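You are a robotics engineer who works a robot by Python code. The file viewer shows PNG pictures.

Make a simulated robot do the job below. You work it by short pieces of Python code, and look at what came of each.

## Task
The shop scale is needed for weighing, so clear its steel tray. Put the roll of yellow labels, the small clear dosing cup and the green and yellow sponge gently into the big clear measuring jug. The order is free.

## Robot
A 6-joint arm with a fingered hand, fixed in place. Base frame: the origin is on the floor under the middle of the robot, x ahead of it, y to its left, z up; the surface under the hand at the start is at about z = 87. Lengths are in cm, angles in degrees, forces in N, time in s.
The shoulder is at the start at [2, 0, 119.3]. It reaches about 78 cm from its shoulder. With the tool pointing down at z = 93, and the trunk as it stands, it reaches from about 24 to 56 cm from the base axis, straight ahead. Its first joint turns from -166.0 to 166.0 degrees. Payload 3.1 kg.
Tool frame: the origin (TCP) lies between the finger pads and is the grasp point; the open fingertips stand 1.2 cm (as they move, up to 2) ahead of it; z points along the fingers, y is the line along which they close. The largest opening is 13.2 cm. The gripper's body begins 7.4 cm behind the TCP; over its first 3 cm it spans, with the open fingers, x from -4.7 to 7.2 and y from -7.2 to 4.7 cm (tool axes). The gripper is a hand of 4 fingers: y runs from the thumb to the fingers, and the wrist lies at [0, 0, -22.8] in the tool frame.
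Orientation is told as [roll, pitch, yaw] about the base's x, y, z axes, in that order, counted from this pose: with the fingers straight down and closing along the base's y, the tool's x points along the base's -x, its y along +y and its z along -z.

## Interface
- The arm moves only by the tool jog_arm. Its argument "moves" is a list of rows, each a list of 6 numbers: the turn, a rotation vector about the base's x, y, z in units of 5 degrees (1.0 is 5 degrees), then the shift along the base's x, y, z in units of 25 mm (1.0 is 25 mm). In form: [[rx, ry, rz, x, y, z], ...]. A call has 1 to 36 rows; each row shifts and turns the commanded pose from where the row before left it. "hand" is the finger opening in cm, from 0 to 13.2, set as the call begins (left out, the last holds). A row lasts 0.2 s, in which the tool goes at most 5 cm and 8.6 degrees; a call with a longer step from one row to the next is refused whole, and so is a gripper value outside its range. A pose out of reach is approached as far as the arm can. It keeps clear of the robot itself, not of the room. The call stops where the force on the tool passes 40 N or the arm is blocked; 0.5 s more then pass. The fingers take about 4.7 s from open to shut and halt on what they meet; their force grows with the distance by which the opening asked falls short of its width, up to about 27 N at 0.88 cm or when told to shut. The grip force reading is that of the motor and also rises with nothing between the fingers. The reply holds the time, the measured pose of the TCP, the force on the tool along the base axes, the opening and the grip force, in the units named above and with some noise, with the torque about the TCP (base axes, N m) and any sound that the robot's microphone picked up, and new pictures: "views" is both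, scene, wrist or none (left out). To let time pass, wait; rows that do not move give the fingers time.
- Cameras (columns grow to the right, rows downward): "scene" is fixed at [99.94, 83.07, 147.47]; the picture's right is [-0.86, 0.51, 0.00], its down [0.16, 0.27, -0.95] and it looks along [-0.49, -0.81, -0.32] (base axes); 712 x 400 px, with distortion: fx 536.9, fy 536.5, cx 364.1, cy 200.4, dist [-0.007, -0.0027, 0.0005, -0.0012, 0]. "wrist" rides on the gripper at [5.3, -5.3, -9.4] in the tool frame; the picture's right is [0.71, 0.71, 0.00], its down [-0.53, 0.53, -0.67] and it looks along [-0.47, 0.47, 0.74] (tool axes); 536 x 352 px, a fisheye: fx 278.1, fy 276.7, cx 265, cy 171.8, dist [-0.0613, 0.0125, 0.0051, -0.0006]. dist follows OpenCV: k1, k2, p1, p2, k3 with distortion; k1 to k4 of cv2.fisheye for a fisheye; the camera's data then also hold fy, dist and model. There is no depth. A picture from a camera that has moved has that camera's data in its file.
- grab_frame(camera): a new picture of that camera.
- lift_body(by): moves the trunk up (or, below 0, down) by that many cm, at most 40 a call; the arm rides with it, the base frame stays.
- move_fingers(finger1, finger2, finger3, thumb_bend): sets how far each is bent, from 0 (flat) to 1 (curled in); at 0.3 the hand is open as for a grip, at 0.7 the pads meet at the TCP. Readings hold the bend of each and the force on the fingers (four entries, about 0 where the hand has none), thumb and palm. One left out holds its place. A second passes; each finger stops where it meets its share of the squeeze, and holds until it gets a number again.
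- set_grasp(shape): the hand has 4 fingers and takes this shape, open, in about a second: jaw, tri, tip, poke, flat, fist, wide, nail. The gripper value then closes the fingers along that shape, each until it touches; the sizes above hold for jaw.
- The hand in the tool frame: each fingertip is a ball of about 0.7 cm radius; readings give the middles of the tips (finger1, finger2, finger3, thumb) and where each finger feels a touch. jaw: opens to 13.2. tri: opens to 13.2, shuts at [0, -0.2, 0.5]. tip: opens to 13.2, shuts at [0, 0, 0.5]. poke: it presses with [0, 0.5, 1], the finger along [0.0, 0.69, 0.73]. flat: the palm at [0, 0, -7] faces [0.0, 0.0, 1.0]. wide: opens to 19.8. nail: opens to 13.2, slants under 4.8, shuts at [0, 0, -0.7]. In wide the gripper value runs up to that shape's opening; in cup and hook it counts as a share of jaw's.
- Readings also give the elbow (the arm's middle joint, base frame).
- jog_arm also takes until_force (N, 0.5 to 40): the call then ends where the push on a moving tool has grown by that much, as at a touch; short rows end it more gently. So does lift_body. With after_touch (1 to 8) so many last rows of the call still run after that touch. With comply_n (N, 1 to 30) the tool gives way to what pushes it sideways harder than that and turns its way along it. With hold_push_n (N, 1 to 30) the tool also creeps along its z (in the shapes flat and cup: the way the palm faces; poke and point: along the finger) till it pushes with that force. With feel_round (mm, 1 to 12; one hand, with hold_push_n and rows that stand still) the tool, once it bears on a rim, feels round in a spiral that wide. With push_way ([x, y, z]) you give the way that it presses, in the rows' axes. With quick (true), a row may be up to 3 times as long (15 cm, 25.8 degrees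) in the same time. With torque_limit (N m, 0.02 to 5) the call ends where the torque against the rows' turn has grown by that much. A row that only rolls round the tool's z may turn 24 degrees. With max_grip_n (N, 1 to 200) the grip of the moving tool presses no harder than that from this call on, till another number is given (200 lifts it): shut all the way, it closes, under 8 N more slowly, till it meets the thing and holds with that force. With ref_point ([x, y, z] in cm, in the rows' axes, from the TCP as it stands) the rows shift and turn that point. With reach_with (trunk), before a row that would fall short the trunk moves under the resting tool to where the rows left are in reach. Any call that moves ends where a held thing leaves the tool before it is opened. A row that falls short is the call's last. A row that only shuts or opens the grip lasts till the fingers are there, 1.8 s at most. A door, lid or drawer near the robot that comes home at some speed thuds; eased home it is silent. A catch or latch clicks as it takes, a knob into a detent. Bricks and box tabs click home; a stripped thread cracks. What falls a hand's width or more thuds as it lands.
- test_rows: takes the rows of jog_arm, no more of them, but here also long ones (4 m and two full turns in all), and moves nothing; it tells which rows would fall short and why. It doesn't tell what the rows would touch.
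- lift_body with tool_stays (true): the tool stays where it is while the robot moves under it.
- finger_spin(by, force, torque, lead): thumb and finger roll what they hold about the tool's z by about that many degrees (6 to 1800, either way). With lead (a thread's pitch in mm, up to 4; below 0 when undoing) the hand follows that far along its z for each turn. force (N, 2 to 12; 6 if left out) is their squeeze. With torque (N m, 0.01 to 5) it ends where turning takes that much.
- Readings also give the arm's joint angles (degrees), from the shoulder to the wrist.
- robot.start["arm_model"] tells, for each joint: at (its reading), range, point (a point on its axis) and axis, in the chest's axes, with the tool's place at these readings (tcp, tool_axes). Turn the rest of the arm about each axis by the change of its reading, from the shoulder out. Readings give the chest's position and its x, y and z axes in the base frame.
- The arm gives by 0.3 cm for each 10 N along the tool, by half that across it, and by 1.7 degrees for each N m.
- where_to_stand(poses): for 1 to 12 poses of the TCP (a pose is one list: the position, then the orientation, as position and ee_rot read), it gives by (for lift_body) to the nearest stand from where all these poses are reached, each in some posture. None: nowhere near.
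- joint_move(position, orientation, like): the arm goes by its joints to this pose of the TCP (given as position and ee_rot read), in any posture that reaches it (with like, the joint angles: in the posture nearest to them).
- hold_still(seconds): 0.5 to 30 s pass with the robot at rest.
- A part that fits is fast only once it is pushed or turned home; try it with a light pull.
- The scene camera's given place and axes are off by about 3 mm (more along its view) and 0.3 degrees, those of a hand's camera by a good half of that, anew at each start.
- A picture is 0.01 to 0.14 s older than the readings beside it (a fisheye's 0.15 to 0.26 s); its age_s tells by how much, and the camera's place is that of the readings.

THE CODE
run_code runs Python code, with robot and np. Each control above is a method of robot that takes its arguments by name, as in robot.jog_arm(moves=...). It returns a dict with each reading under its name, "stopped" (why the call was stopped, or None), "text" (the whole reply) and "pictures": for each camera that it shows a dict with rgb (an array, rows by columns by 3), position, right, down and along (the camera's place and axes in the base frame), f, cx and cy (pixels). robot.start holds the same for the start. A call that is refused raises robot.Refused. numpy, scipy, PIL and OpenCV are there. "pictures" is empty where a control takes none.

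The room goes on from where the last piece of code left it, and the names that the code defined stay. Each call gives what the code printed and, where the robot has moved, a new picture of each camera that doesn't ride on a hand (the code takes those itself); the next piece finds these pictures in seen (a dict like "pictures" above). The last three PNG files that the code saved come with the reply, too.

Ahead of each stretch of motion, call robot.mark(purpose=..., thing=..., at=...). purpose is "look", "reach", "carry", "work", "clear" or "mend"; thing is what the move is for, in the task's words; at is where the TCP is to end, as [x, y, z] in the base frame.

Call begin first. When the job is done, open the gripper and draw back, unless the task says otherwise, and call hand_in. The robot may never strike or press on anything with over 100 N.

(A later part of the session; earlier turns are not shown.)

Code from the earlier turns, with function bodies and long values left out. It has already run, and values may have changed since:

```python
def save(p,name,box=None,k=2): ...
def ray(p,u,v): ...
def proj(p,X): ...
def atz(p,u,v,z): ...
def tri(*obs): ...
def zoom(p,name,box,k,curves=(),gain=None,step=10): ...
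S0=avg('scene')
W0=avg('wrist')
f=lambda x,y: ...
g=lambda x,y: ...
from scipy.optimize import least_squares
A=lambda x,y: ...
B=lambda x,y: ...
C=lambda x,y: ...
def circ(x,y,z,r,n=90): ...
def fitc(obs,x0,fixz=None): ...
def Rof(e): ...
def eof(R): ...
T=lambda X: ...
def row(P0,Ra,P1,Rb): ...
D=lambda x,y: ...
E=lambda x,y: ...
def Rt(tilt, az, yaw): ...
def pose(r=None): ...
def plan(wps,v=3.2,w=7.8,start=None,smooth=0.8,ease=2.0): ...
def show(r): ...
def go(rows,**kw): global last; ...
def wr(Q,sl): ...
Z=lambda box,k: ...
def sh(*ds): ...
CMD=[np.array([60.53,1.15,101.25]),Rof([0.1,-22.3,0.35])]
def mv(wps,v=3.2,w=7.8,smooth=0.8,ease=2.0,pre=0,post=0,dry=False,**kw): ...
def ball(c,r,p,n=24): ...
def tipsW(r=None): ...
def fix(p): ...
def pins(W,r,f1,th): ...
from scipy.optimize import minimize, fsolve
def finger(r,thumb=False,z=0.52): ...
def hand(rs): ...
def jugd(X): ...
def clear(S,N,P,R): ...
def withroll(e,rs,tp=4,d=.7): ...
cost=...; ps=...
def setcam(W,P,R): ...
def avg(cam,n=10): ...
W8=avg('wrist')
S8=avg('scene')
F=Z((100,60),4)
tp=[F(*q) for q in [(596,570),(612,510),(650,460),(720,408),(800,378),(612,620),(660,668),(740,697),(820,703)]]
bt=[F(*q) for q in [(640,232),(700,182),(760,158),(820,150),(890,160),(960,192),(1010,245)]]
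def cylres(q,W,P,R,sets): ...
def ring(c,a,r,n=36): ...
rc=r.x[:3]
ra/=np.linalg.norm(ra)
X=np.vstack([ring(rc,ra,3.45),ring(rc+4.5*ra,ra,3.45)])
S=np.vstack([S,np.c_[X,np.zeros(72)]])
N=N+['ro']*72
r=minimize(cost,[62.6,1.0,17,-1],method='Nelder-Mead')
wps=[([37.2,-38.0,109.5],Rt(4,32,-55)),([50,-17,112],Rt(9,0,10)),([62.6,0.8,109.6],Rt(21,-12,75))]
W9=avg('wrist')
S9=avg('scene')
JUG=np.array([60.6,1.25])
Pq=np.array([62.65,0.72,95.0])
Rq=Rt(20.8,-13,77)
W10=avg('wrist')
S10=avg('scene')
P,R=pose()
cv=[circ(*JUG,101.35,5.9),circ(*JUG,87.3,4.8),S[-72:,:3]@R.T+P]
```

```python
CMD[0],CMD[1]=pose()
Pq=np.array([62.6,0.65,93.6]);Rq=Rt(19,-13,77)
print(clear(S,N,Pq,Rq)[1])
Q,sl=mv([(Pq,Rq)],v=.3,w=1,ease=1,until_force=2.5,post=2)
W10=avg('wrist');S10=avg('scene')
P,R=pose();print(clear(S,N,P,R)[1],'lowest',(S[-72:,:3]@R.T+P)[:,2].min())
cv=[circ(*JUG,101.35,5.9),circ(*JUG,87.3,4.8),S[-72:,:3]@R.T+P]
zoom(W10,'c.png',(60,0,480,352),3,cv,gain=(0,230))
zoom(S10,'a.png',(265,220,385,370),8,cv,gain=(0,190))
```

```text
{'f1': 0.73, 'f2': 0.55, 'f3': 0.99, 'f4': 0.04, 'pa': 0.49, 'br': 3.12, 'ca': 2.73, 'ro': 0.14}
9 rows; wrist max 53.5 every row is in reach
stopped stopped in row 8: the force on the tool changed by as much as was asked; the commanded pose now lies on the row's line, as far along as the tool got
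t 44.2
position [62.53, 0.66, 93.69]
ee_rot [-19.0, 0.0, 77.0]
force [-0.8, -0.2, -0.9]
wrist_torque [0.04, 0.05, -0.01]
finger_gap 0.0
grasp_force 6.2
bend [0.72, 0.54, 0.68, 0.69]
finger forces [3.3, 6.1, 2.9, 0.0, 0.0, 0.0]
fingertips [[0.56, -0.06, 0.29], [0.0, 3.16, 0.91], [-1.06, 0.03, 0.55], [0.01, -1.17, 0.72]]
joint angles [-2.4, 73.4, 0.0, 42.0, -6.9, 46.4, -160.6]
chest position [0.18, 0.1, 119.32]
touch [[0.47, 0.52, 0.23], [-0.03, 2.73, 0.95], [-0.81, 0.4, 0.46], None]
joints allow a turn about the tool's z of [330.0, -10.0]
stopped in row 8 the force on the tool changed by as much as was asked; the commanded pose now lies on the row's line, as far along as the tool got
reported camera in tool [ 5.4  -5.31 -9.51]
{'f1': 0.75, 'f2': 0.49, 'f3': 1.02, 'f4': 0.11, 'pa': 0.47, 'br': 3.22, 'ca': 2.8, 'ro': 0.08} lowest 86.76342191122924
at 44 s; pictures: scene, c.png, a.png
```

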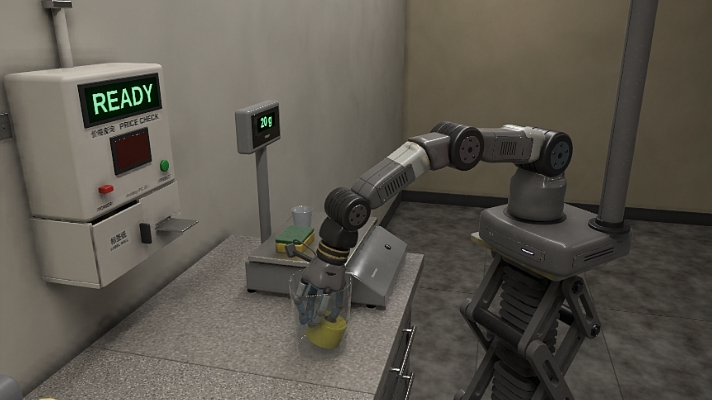

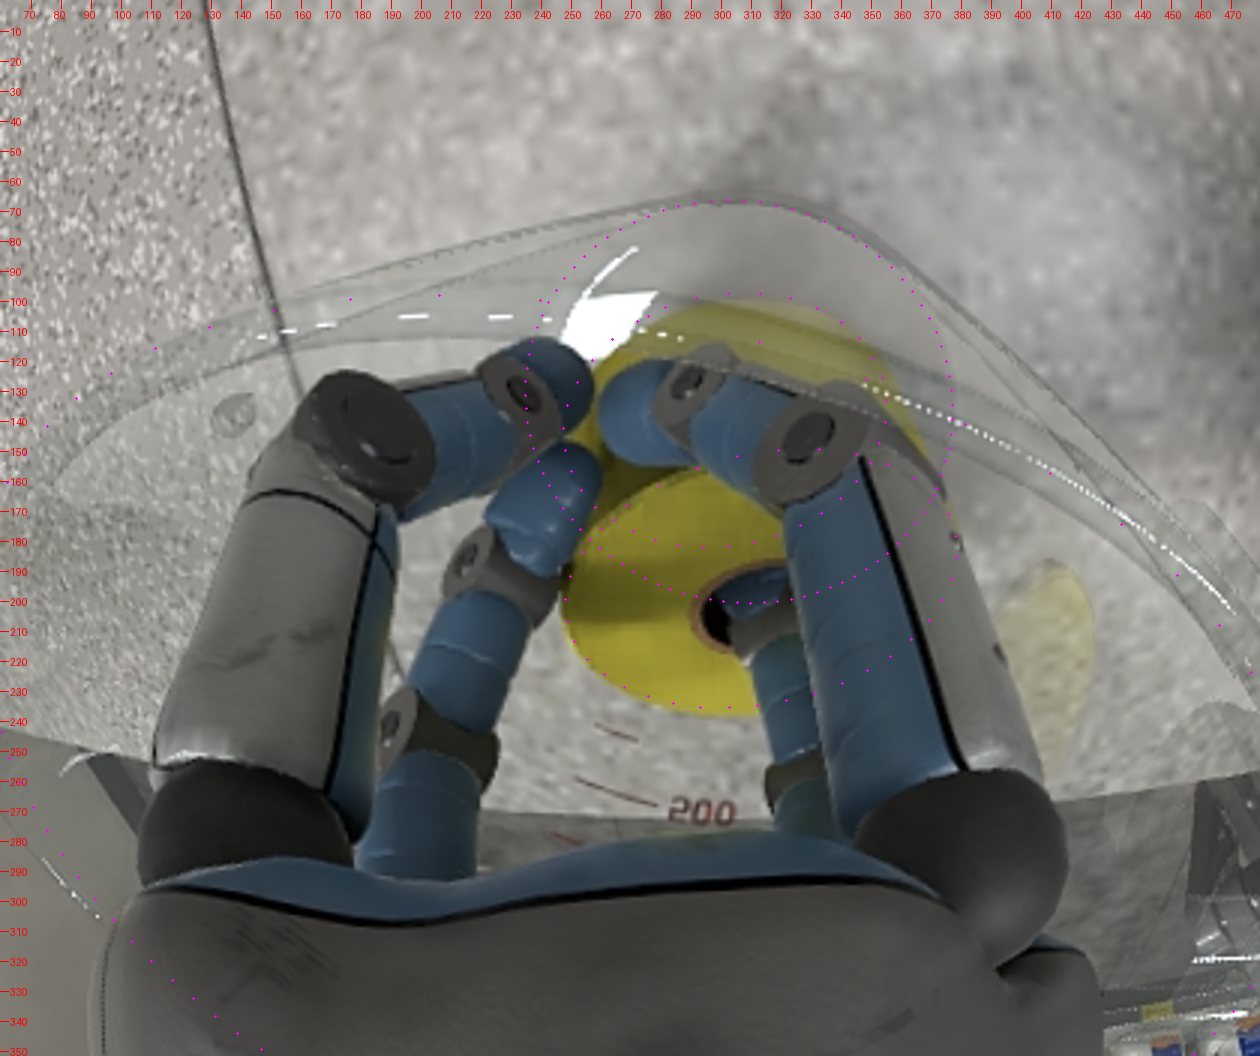

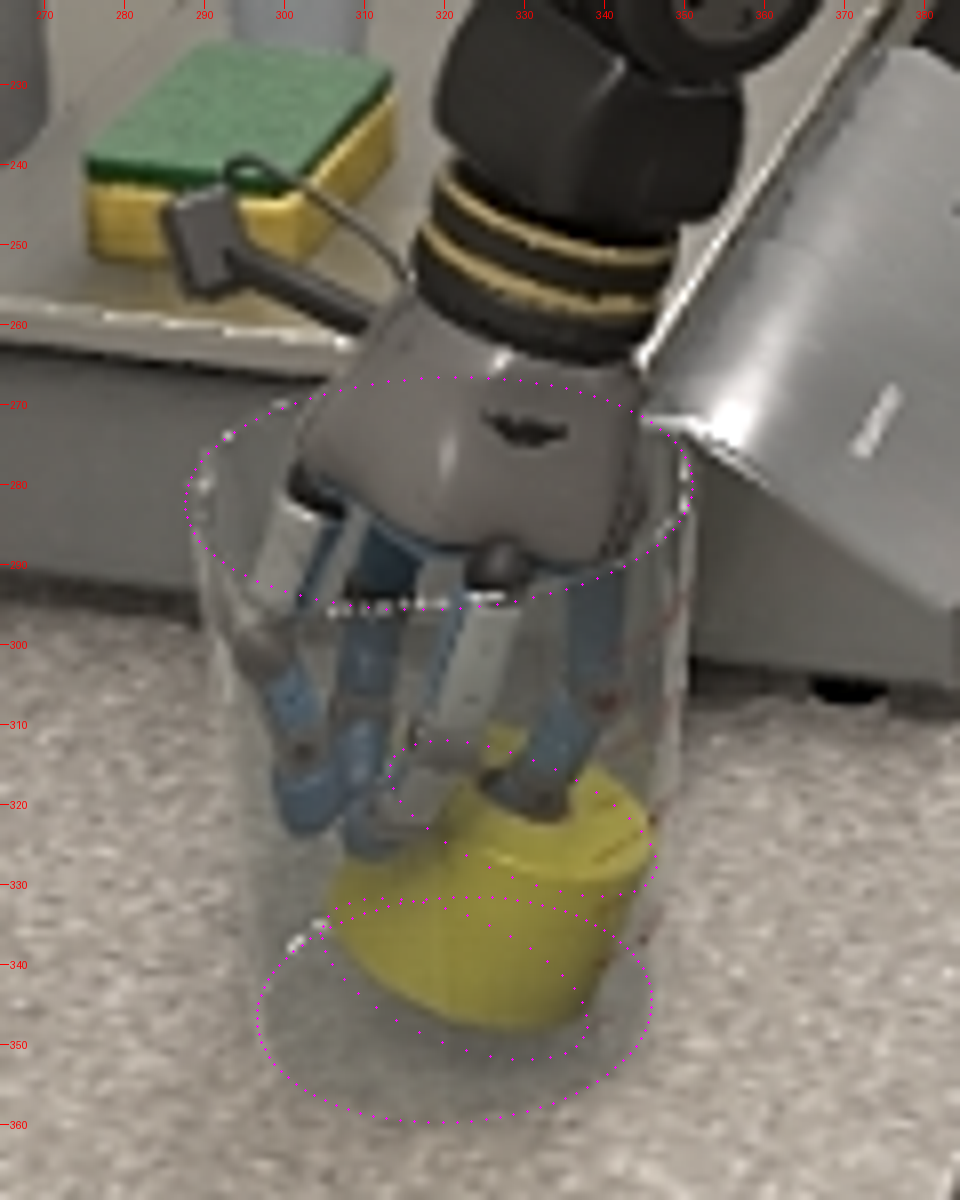

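```python
robot.mark(purpose='clear',thing='roll of yellow labels',at=[60.5,0.8,106])
last=robot.move_fingers(finger1=0.635,finger2=0.54,finger3=0.635); show(last)
W11=avg('wrist');S11=avg('scene')
zoom(S11,'b.png',(265,220,385,370),6,cv[:2],gain=(0,190))
CMD[0],CMD[1]=pose()
Q,sl=mv([([62.3,0.8,95.8],Rt(19,-13,77))],v=.4,w=1,ease=1)
W11=avg('wrist');S11=avg('scene')
zoom(W11,'c.png',(60,0,480,352),3,cv[:2],gain=(0,230))
zoom(S11,'a.png',(265,220,385,370),6,cv[:2],gain=(0,190))
```

```text
stopped None
t 45.5
position [62.56, 0.67, 93.68]
ee_rot [-19.1, 0.0, 76.9]
force [0.0, 1.6, -0.1]
wrist_torque [-0.06, 0.01, 0.0]
finger_gap 1.29
grasp_force 0.1
bend [0.61, 0.56, 0.63, 0.69]
finger forces [0.5, 0.0, 0.1, 0.0, 0.0, 0.0]
fingertips [[2.08, -0.06, 0.6], [0.06, 3.05, 0.52], [-1.74, 0.0, 0.6], [0.02, -1.8, 1.01]]
joint angles [-2.5, 73.4, 0.0, 42.0, -7.0, 46.3, -160.5]
chest position [0.19, 0.1, 119.31]
mean force [-0.42, -0.16, 0.93]
touch [[5.25, -0.09, -3.23], None, None, None]
reported camera in tool [ 5.39 -5.31 -9.5 ]
7 rows; wrist max 53.5 every row is in reach
stopped None
t 47.3
position [62.41, 0.77, 95.71]
ee_rot [-19.1, -0.1, 76.9]
force [0.3, 0.7, 0.8]
wrist_torque [0.03, -0.01, -0.01]
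finger_gap 0.49
grasp_force 0.1
bend [0.64, 0.54, 0.63, 0.68]
finger forces [0.1, 0.0, 0.0, 0.0, 0.0, 0.0]
fingertips [[1.8, 0.03, 0.46], [-0.01, 3.34, 0.65], [-1.79, -0.02, 0.55], [0.07, -1.02, 0.64]]
joint angles [-2.5, 69.7, 0.0, 45.1, -6.9, 46.9, -160.5]
chest position [0.19, 0.1, 119.32]
joints allow a turn about the tool's z of [330.0, -10.0]
reported camera in tool [ 5.42 -5.24 -9.41]
at 47 s; pictures: scene, b.png, c.png, a.png
```

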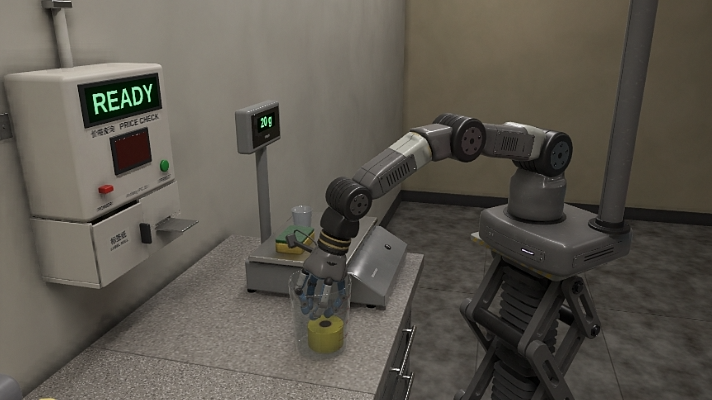

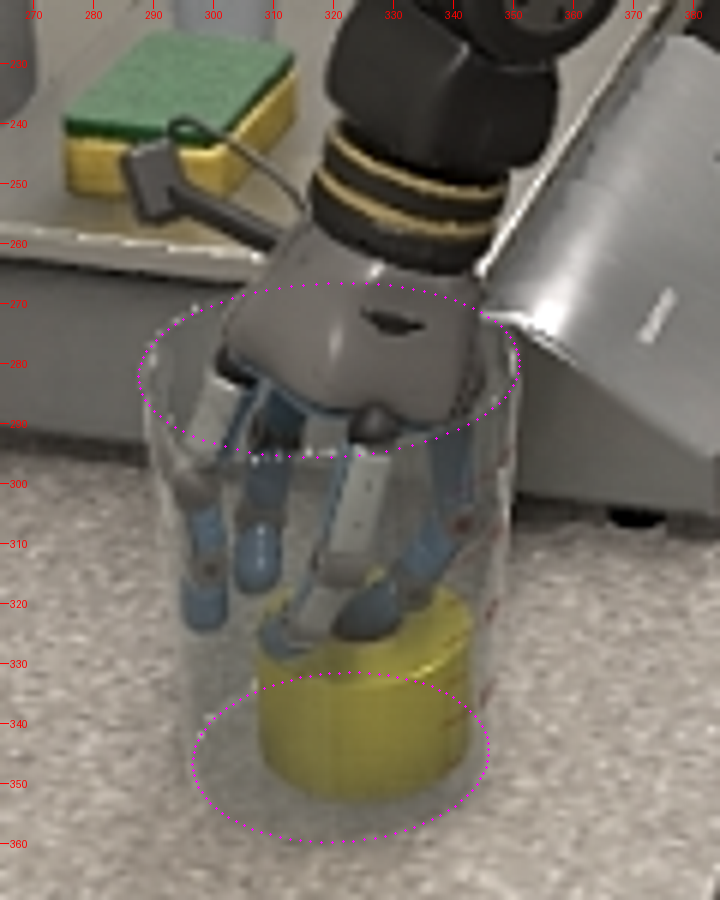

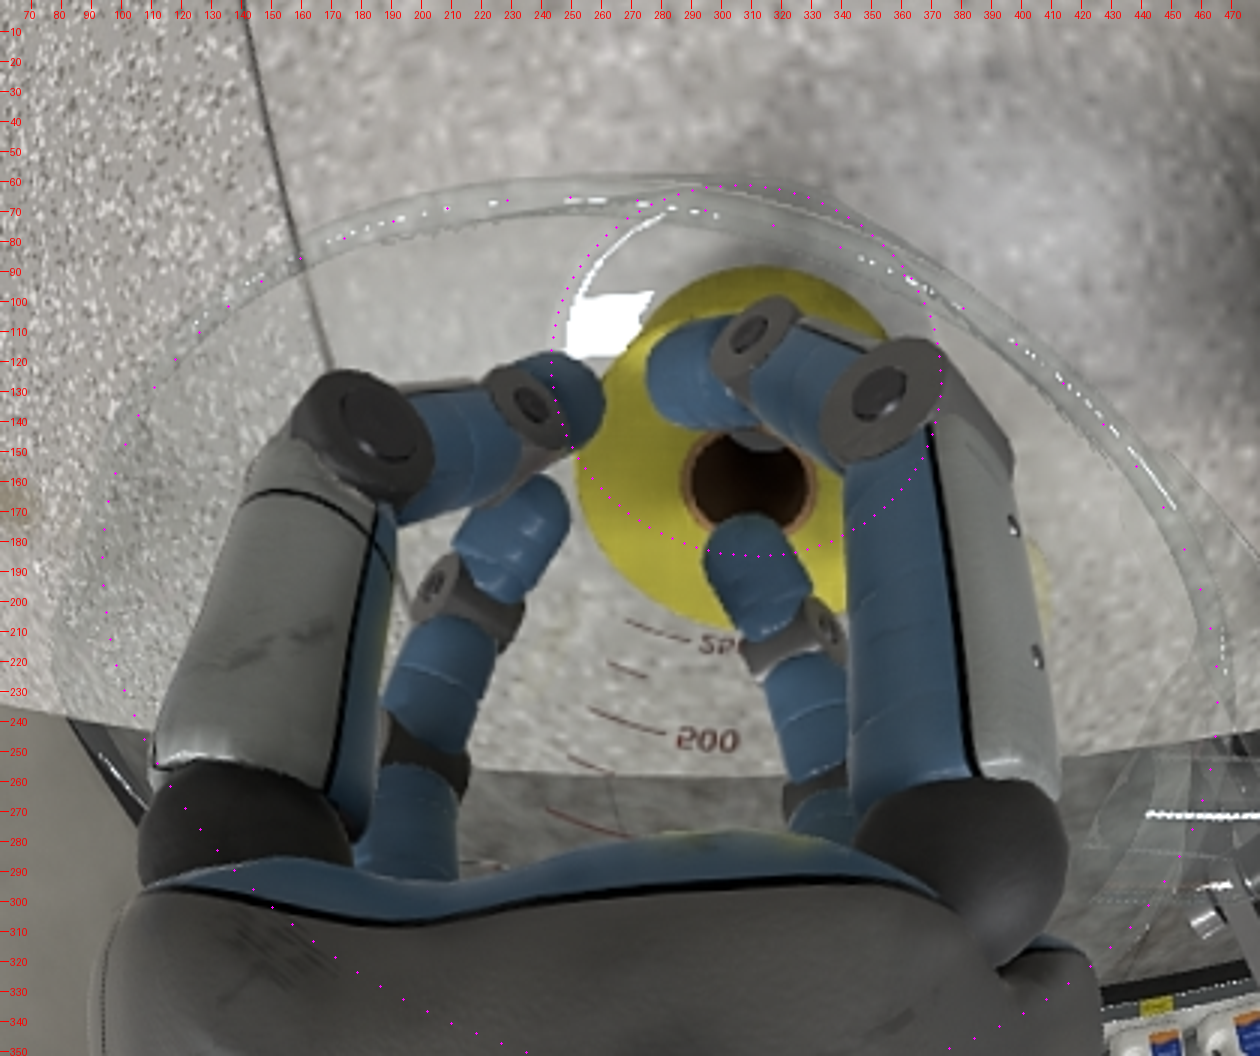

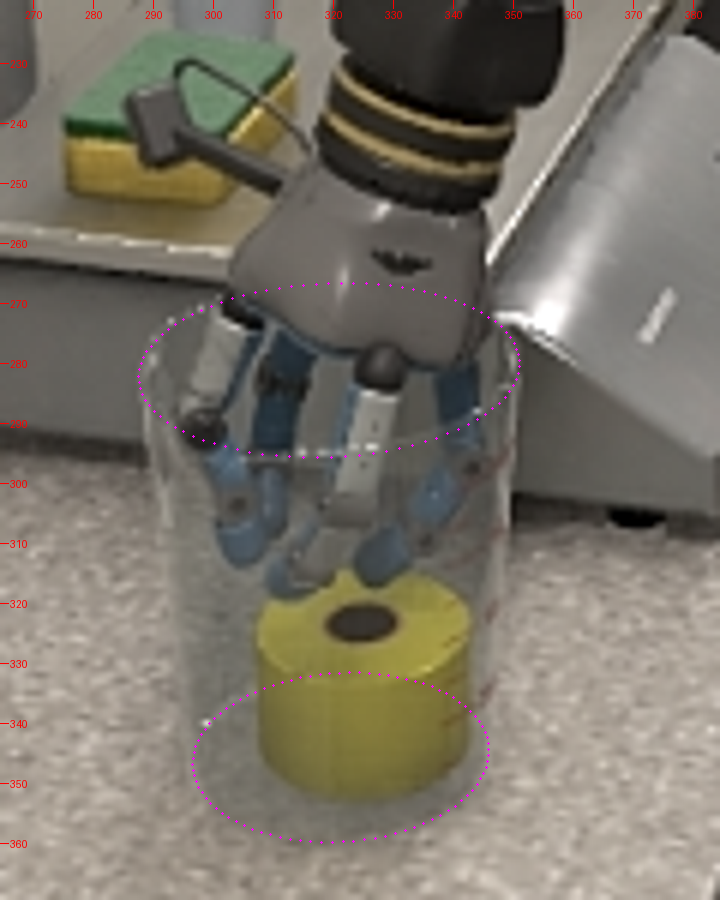

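```python
F=Z((265,220),6);G=Z((60,0),3)
print('roll hole',tri((S11,*F(362,622)),(W11,*G(750,483))))
print(fitc([(W11,G(*q)) for q in [(577,470),(590,530),(630,588),(690,622)]]+[(S11,F(*q)) for q in [(257,630),(470,615),(430,580),(350,680),(290,668),(440,660)]],[60,1,91.7,3.4]))
print('cup rim',fitc([(S0,A(*q)) for q in [(362,275),(400,310),(480,322),(555,316),(630,297),(662,265),(510,215),(420,230)]]+[(W0,C(*q)) for q in [(88,130),(110,70),(170,28),(228,25),(275,70),(290,130),(105,200)]],[48,-32,101,2]))
for z in (102.5,102.8,103.1): print(fitc([(W0,C(*q)) for q in [(88,130),(110,70),(170,28),(228,25),(275,70),(290,130),(105,200)]],[48,-32,101,2],z))
print('cup bottom',fitc([(W0,C(*q)) for q in [(346,75),(330,30),(280,10),(335,115),(280,148),(235,130),(210,75)]],[48,-32,97,2],97.3))
def rrect(c,L,Wd,r,az,z):
    pts=[]
    for k,(sx,sy) in enumerate([(1,1),(-1,1),(-1,-1),(1,-1)]):
        for t in np.linspace(k*90,k*90+90,5): pts.append([sx*(L/2-r)+r*np.cos(np.radians(t)),sy*(Wd/2-r)+r*np.sin(np.radians(t))])
    pts=np.array(pts); full=[]
    for i in range(20):
        a,b=pts[i],pts[(i+1)%20]; n=max(1,int(np.linalg.norm(b-a)/.5))
        full+=[a+(b-a)*t for t in np.arange(n)/n]
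    full=np.array(full); ca,sa=np.cos(np.radians(az)),np.sin(np.radians(az))
    return np.c_[c[0]+full[:,0]*ca-full[:,1]*sa,c[1]+full[:,0]*sa+full[:,1]*ca,np.full(len(full),z)]
for a,c in [((515,738),(500,595)),((135,700),(288,612)),((700,525),(452,266))]:
    print(tri((S0,*A(*a)),(W0,*C(*c))))
cv=[rrect((54.2,-24.65),9.4,6.4,.7,45.5,100.55),rrect((54.2,-24.65),9.5,6.5,.7,45.5,97.3),circ(48.7,-33.1,102.9,2.6,40),circ(48.7,-33.1,97.3,1.98,40)]
zoom(W0,'c.png',(95,0,205,130),9,cv)
zoom(S11,'a.png',(265,190,345,260),12,cv)
```

```text
roll hole (array([59.82,  1.29, 91.96]), [0.06, 0.06])
(array([59.77,  1.42, 92.  ,  3.38]), np.float64(0.08))
cup rim (array([ 48.87, -32.73, 103.18,   2.73]), np.float64(0.21))
(array([ 49.24, -32.99, 102.5 ,   2.75]), np.float64(0.1))
(array([ 49.1 , -32.91, 102.8 ,   2.72]), np.float64(0.1))
(array([ 48.95, -32.83, 103.1 ,   2.69]), np.float64(0.1))
cup bottom (array([ 48.89, -33.06,  97.3 ,   1.98]), np.float64(0.08))
(array([ 55.26, -18.94, 100.64]), [0.15, 0.15])
(array([ 59.88, -23.37, 100.71]), [0.14, 0.14])
(array([ 48.65, -25.63, 100.66]), [0.07, 0.07])
at 47 s; pictures: c.png, a.png
```

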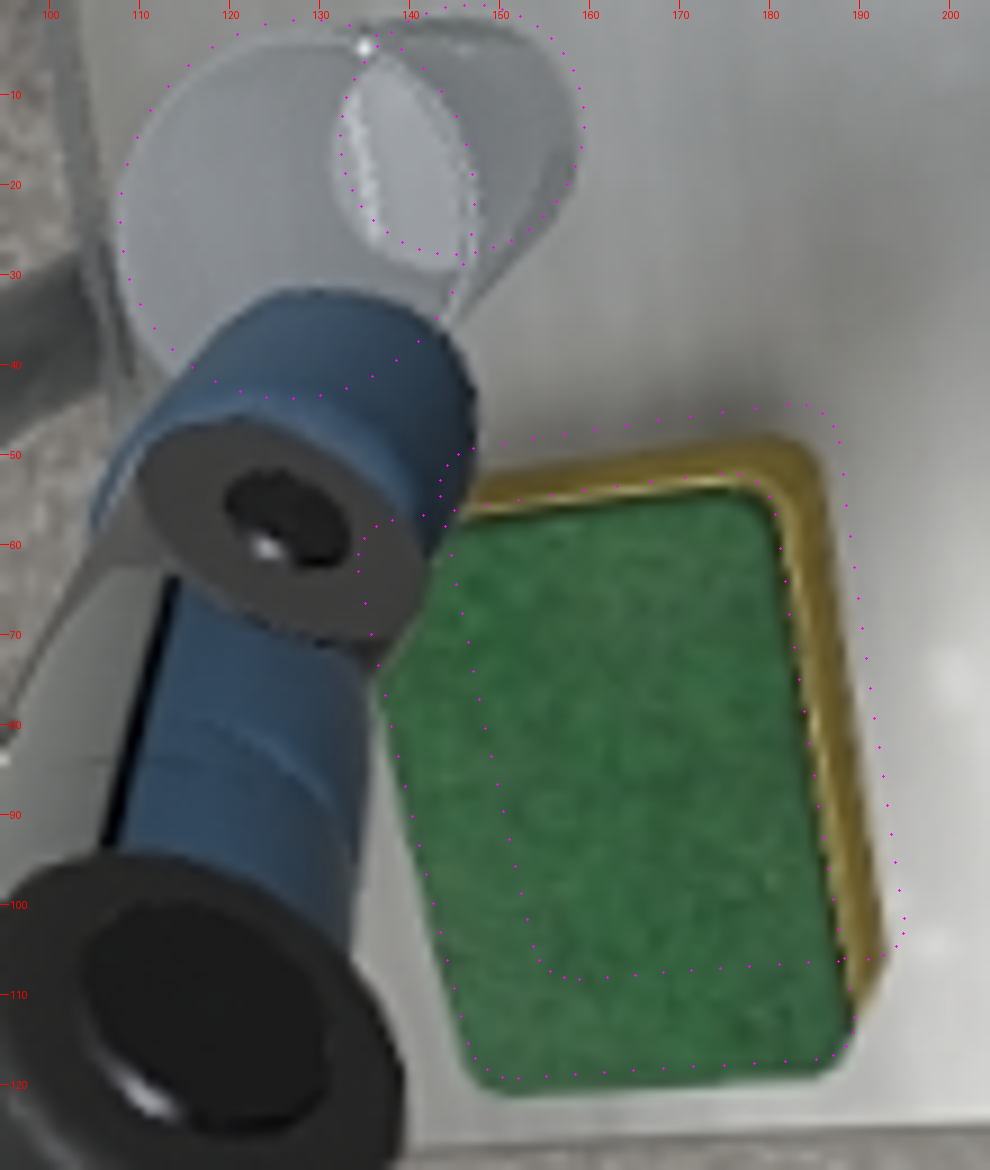

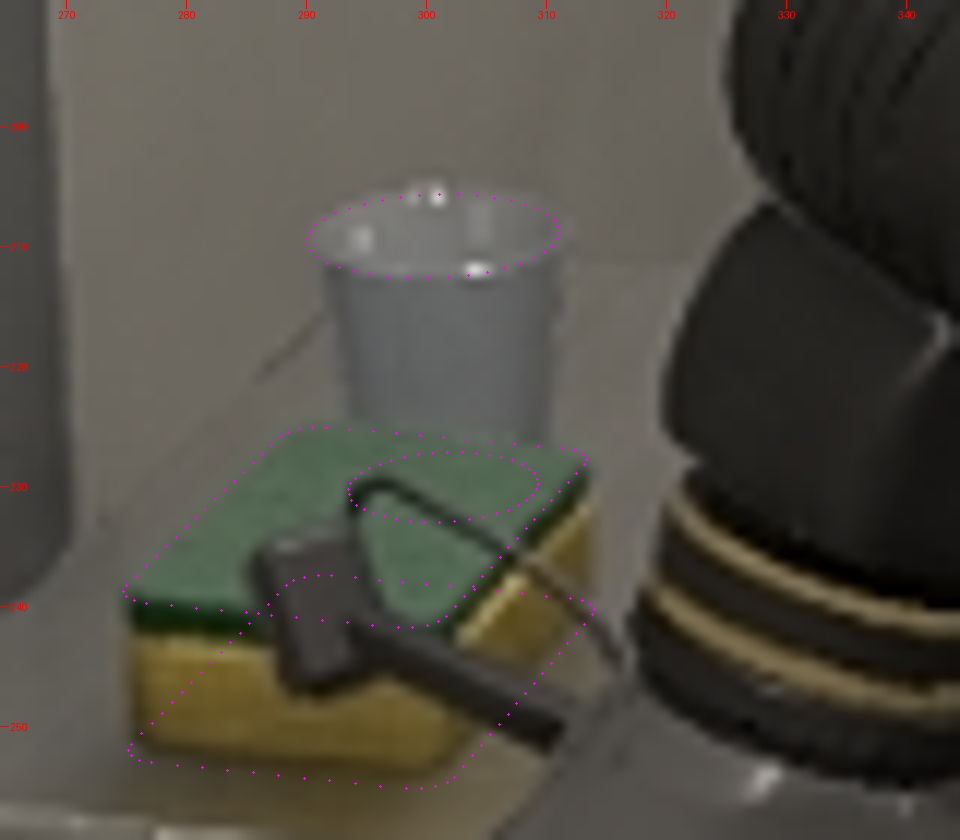

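```python
robot.mark(purpose='clear',thing='roll of yellow labels',at=[60.8,0.8,106])
S2_,N2_=hand([1.8,3.34,1.8,1.0])
for p in ([62.3,.8,95.8],[62.1,.85,98],[61.9,.9,100.5],[61.4,.85,103]): print(clear(S2_,N2_,np.array(p),Rt(19,-13,77))[1])
mv([([61.9,0.9,100.5],Rt(19,-13,77)),([60.8,0.8,106],Rt(19,-10,73))],v=2.2,ease=1)
CUP=np.array([48.8,-32.95,103.0])
Rc=Rt(18.7,0,22); ud=np.array([np.cos(np.radians(-68)),np.sin(np.radians(-68)),0])
Pc=CUP-3.1*ud+[0,0,-1.1]-.52*Rc[:,2]
print(Pc)
robot.mark(purpose='reach',thing='small clear dosing cup',at=[float(x) for x in Pc.round(1)])
mv([([55,-14,110],Rt(18.7,-5,48)),(Pc+[-.6,0,4.6],Rc)],hand=3.3,max_grip_n=4,post=1)
W12=avg('wrist');S12=avg('scene')
cv=[circ(*CUP,2.6,40),circ(*CUP[:2],97.4,1.98,40)]
zoom(W12,'c.png',(100,0,440,280),4,cv)
zoom(S12,'a.png',(260,150,360,260),9,cv,gain=(0,190))
```

```text
{'f1': 0.37, 'f2': 0.3, 'f3': 0.48, 'f4': 0.68, 'pa': 0.88, 'br': 5.31, 'ca': 4.78}
{'f1': 0.54, 'f2': 0.23, 'f3': 0.65, 'f4': 1.18, 'pa': 2.16, 'br': 7.46, 'ca': 6.93}
{'f1': 1.42, 'f2': 0.42, 'f3': 1.51, 'f4': 2.34, 'pa': 4.51, 'br': 9, 'ca': 9}
{'f1': 2.59, 'f2': 1.53, 'f3': 2.9, 'f4': 3.33, 'pa': 6.94, 'br': 9, 'ca': 9}
6 rows; wrist max 53.1 every row is in reach
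stopped None
t 49.0
position [60.66, 0.69, 105.92]
ee_rot [-18.6, -2.4, 73.3]
force [0.5, 0.1, 0.4]
wrist_torque [-0.01, 0.01, -0.02]
finger_gap 0.49
grasp_force 0.0
bend [0.64, 0.54, 0.63, 0.68]
finger forces [0.0, 0.0, 0.0, 0.0, 0.0, 0.0]
fingertips [[1.8, 0.03, 0.46], [-0.01, 3.34, 0.65], [-1.79, -0.02, 0.55], [0.07, -1.02, 0.64]]
joint angles [-2.1, 55.1, 0.0, 51.6, -4.7, 54.8, -158.7]
chest position [0.19, 0.1, 119.32]
joints allow a turn about the tool's z of [330.0, -10.0]
[ 47.47200081 -30.07573005 102.39254934]
14 rows; wrist max 52.1 every row is in reach
stopped None
t 52.8
position [46.96, -30.15, 107.12]
ee_rot [-7.4, -17.2, 23.3]
force [-0.3, -0.1, 0.3]
wrist_torque [0.03, 0.04, 0.0]
finger_gap 3.08
grasp_force 0.1
bend [0.6, 0.6, 0.6, 0.61]
finger forces [0.0, 0.0, 0.0, 0.1, 0.1, 0.0]
fingertips [[2.26, 0.01, 0.58], [0.04, 2.41, 0.64], [-2.28, 0.02, 0.6], [-0.04, -2.29, 0.63]]
joint angles [38.8, 45.3, 0.0, 67.5, 14.6, 53.3, -158.3]
chest position [0.05, -0.08, 119.31]
joints allow a turn about the tool's z of [330.0, -10.0]
reported camera in tool [ 5.33 -5.42 -9.38]
at 53 s; pictures: scene, c.png, a.png
```

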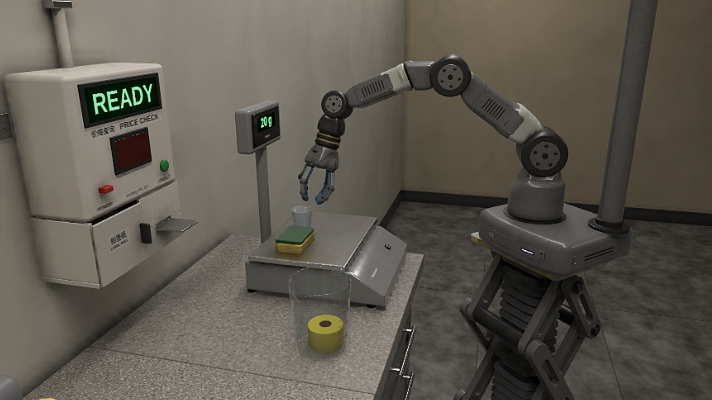

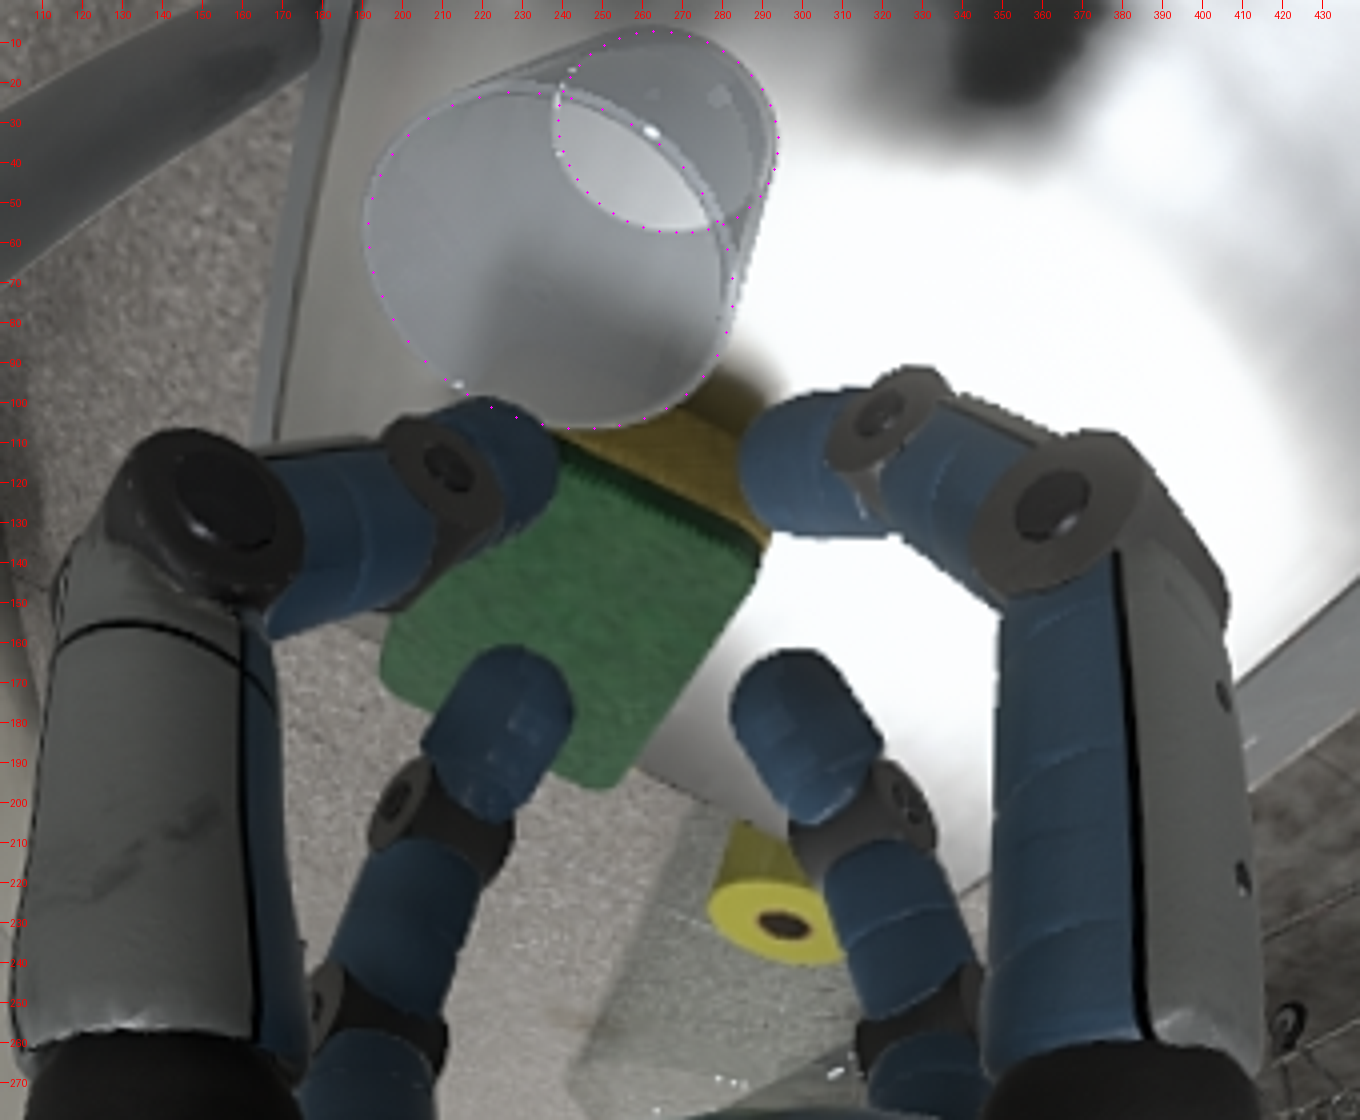

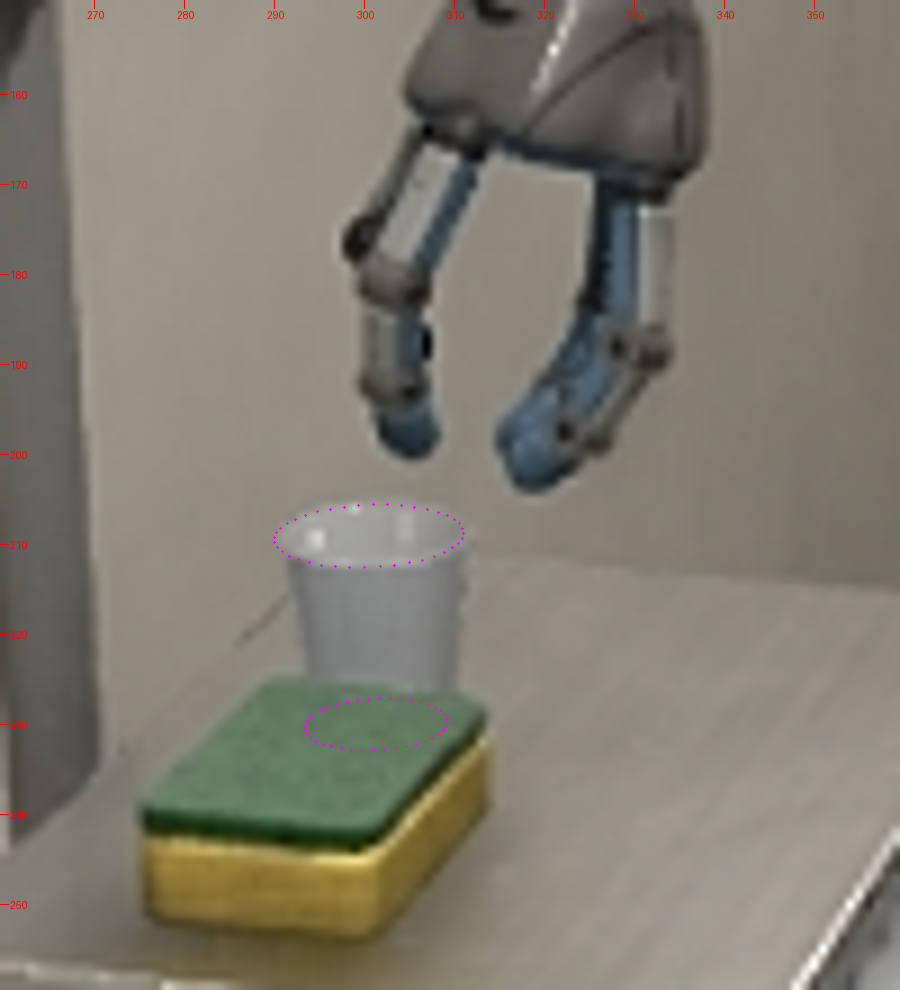

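```python
CUP=np.array([48.76,-33.0,103.0])
Pc=CUP-2.95*ud+[0,0,-1.15]-.55*Rc[:,2]
mv([(Pc,Rc)],v=1.4,ease=1.5)
go([[0]*6]*5,hand=0,max_grip_n=4)
W13=avg('wrist');S13=avg('scene')
zoom(W13,'c.png',(100,0,440,280),4,cv)
zoom(S13,'a.png',(230,100,360,260),7,cv,gain=(0,190))
```

```text
5 rows; wrist max 48.9 every row is in reach
stopped None
t 54.1
position [47.39, -30.4, 102.45]
ee_rot [-7.1, -17.3, 23.4]
force [0.5, 1.1, -0.7]
wrist_torque [0.03, -0.03, 0.02]
finger_gap 3.08
grasp_force 0.1
bend [0.6, 0.6, 0.6, 0.61]
finger forces [0.1, 0.0, 0.0, 0.0, 0.0, 0.0]
fingertips [[2.26, 0.01, 0.58], [0.04, 2.41, 0.64], [-2.28, 0.02, 0.6], [-0.04, -2.29, 0.63]]
joint angles [38.7, 50.2, 0.0, 68.8, 15.9, 47.4, -160.2]
chest position [0.06, -0.1, 119.31]
joints allow a turn about the tool's z of [330.0, -10.0]
stopped None
t 56.5
position [47.4, -30.41, 102.49]
ee_rot [-7.2, -17.3, 23.2]
force [0.3, -0.5, -0.1]
wrist_torque [-0.03, 0.01, 0.0]
finger_gap 0.54
grasp_force 4.2
bend [0.69, 0.7, 0.69, 0.67]
finger forces [5.8, 0.0, 0.0, 0.0, 4.7, 0.0]
fingertips [[0.78, -0.02, 0.57], [0.08, 0.62, 0.48], [-0.78, 0.02, 0.64], [0.02, -1.19, 0.52]]
joint angles [38.7, 50.2, 0.0, 68.8, 15.9, 47.3, -160.2]
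chest position [0.06, -0.09, 119.31]
mean force [-0.24, -0.15, -0.02]
touch [[0.51, -0.07, 0.54], None, None, [0.03, -0.71, 0.53]]
joints allow a turn about the tool's z of [330.0, -10.0]
reported camera in tool [ 5.33 -5.34 -9.39]
at 57 s; pictures: scene, c.png, a.png
```

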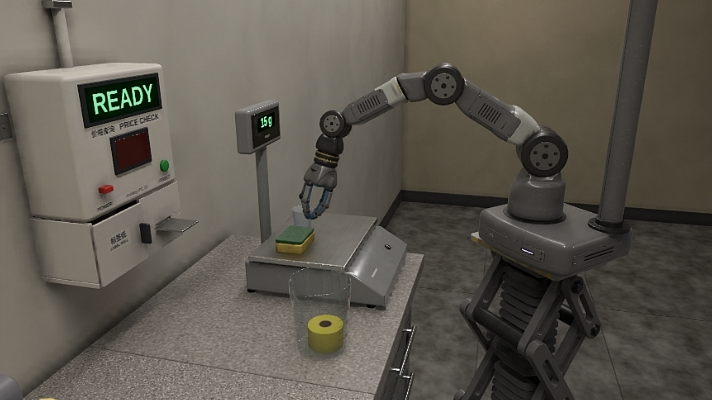

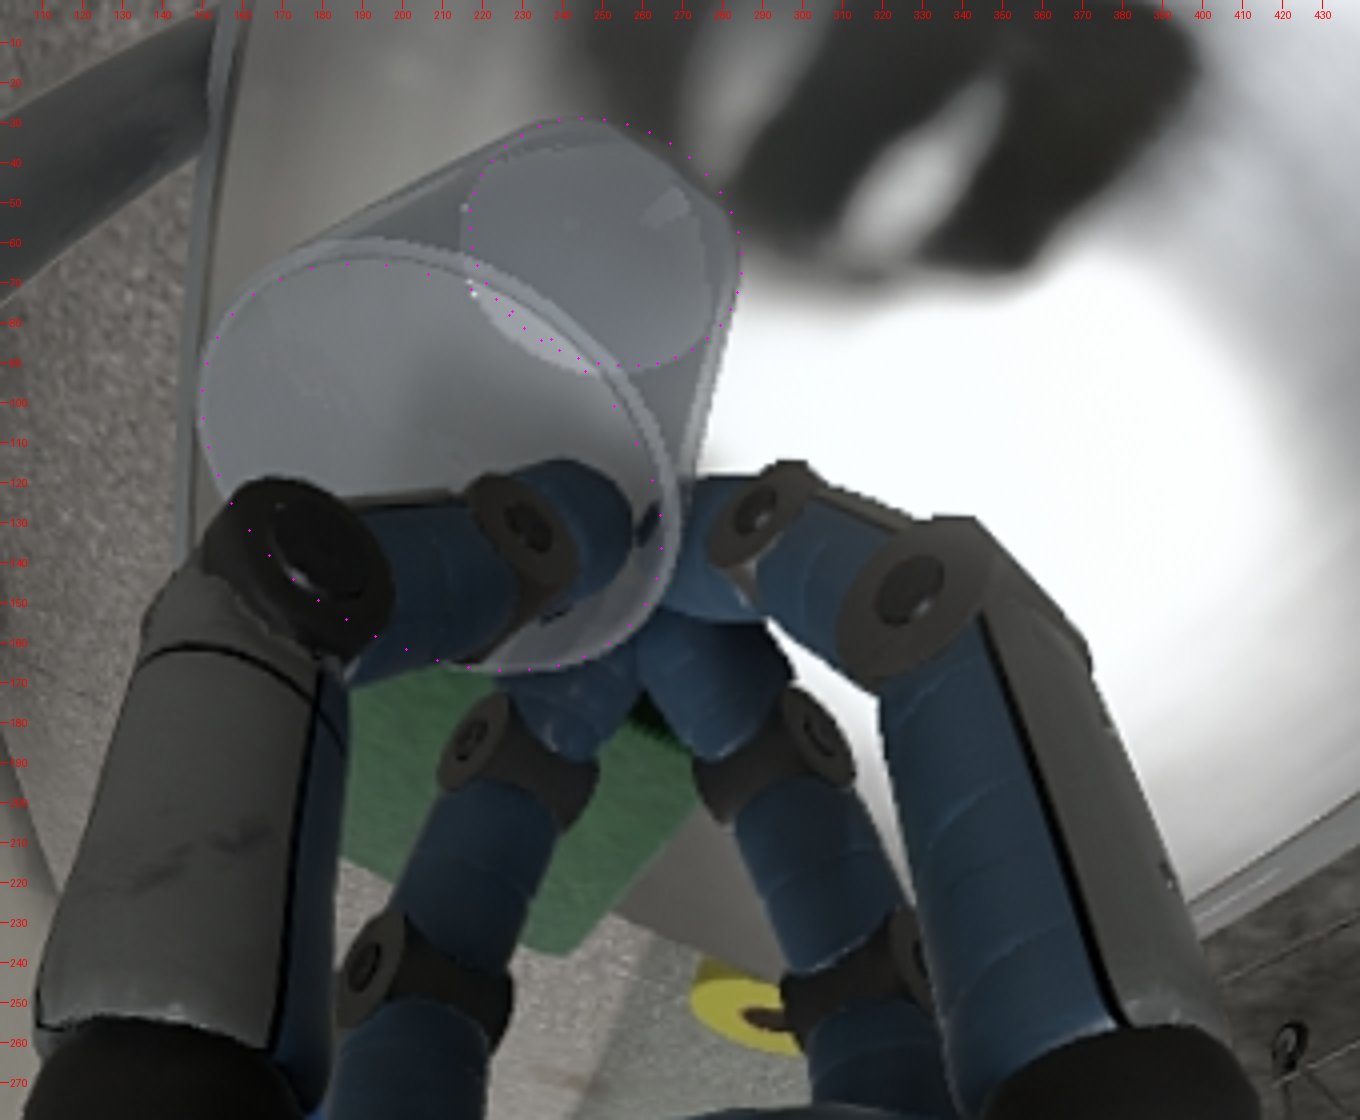

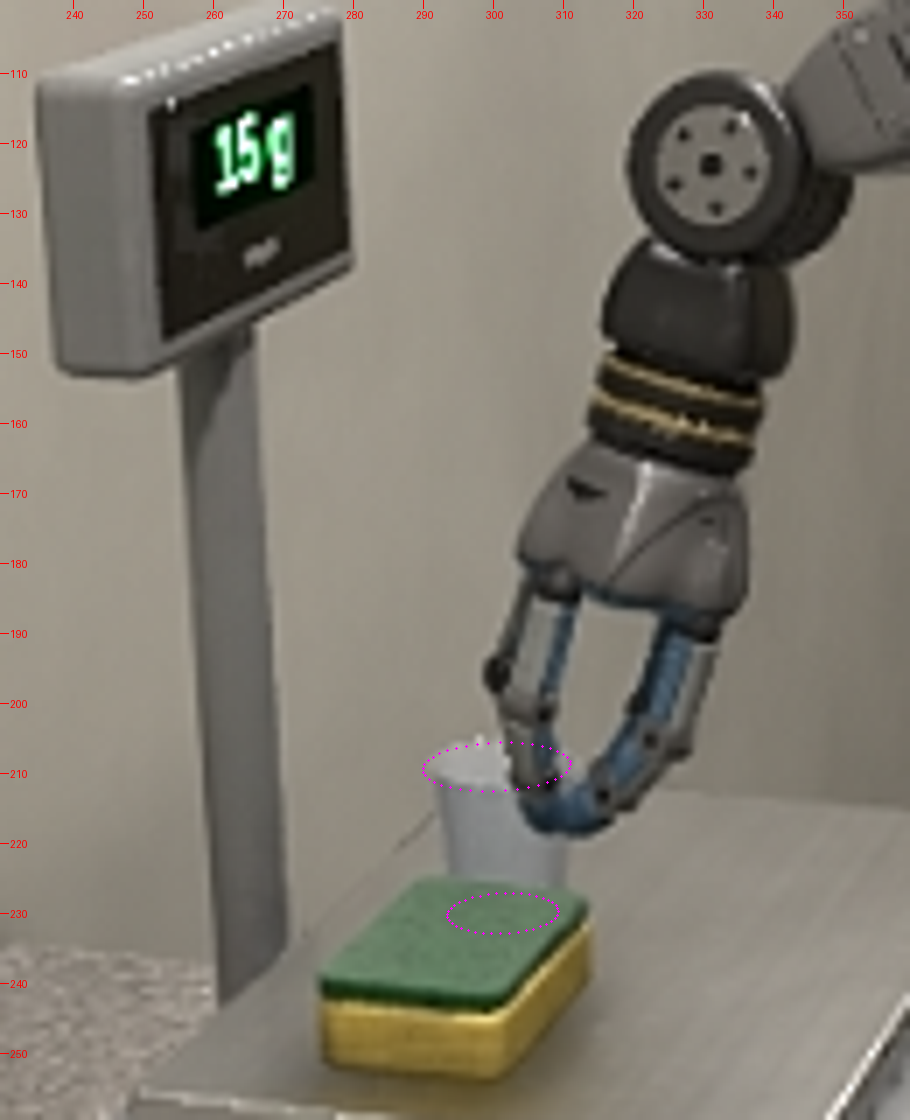

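```python
robot.mark(purpose='carry',thing='small clear dosing cup',at=[60.8,1.7,97.2])
mv([(Pc+[0,0,2.6],Rc)],v=.9,ease=1.5,post=1)
W14=avg('wrist');S14=avg('scene')
zoom(W14,'c.png',(130,10,330,190),6)
zoom(S14,'a.png',(230,100,360,260),7,cv,gain=(0,190))
```

```text
6 rows; wrist max 49.1 every row is in reach
stopped None
t 57.9
position [47.35, -30.2, 104.99]
ee_rot [-7.3, -17.3, 23.2]
force [-0.5, -0.5, -0.1]
wrist_torque [-0.01, 0.0, 0.03]
finger_gap 0.54
grasp_force 4.0
bend [0.69, 0.7, 0.69, 0.67]
finger forces [5.9, 0.0, 0.0, 0.0, 4.6, 0.0]
fingertips [[0.78, -0.02, 0.57], [0.08, 0.62, 0.48], [-0.78, 0.02, 0.64], [0.02, -1.19, 0.52]]
joint angles [38.5, 47.8, 0.0, 67.7, 15.1, 50.6, -158.8]
chest position [0.05, -0.08, 119.31]
touch [[0.54, -0.01, 0.6], None, None, [-0.07, -0.66, 0.55]]
joints allow a turn about the tool's z of [330.0, -10.0]
reported camera in tool [ 5.27 -5.28 -9.3 ]
at 58 s; pictures: scene, c.png, a.png
```

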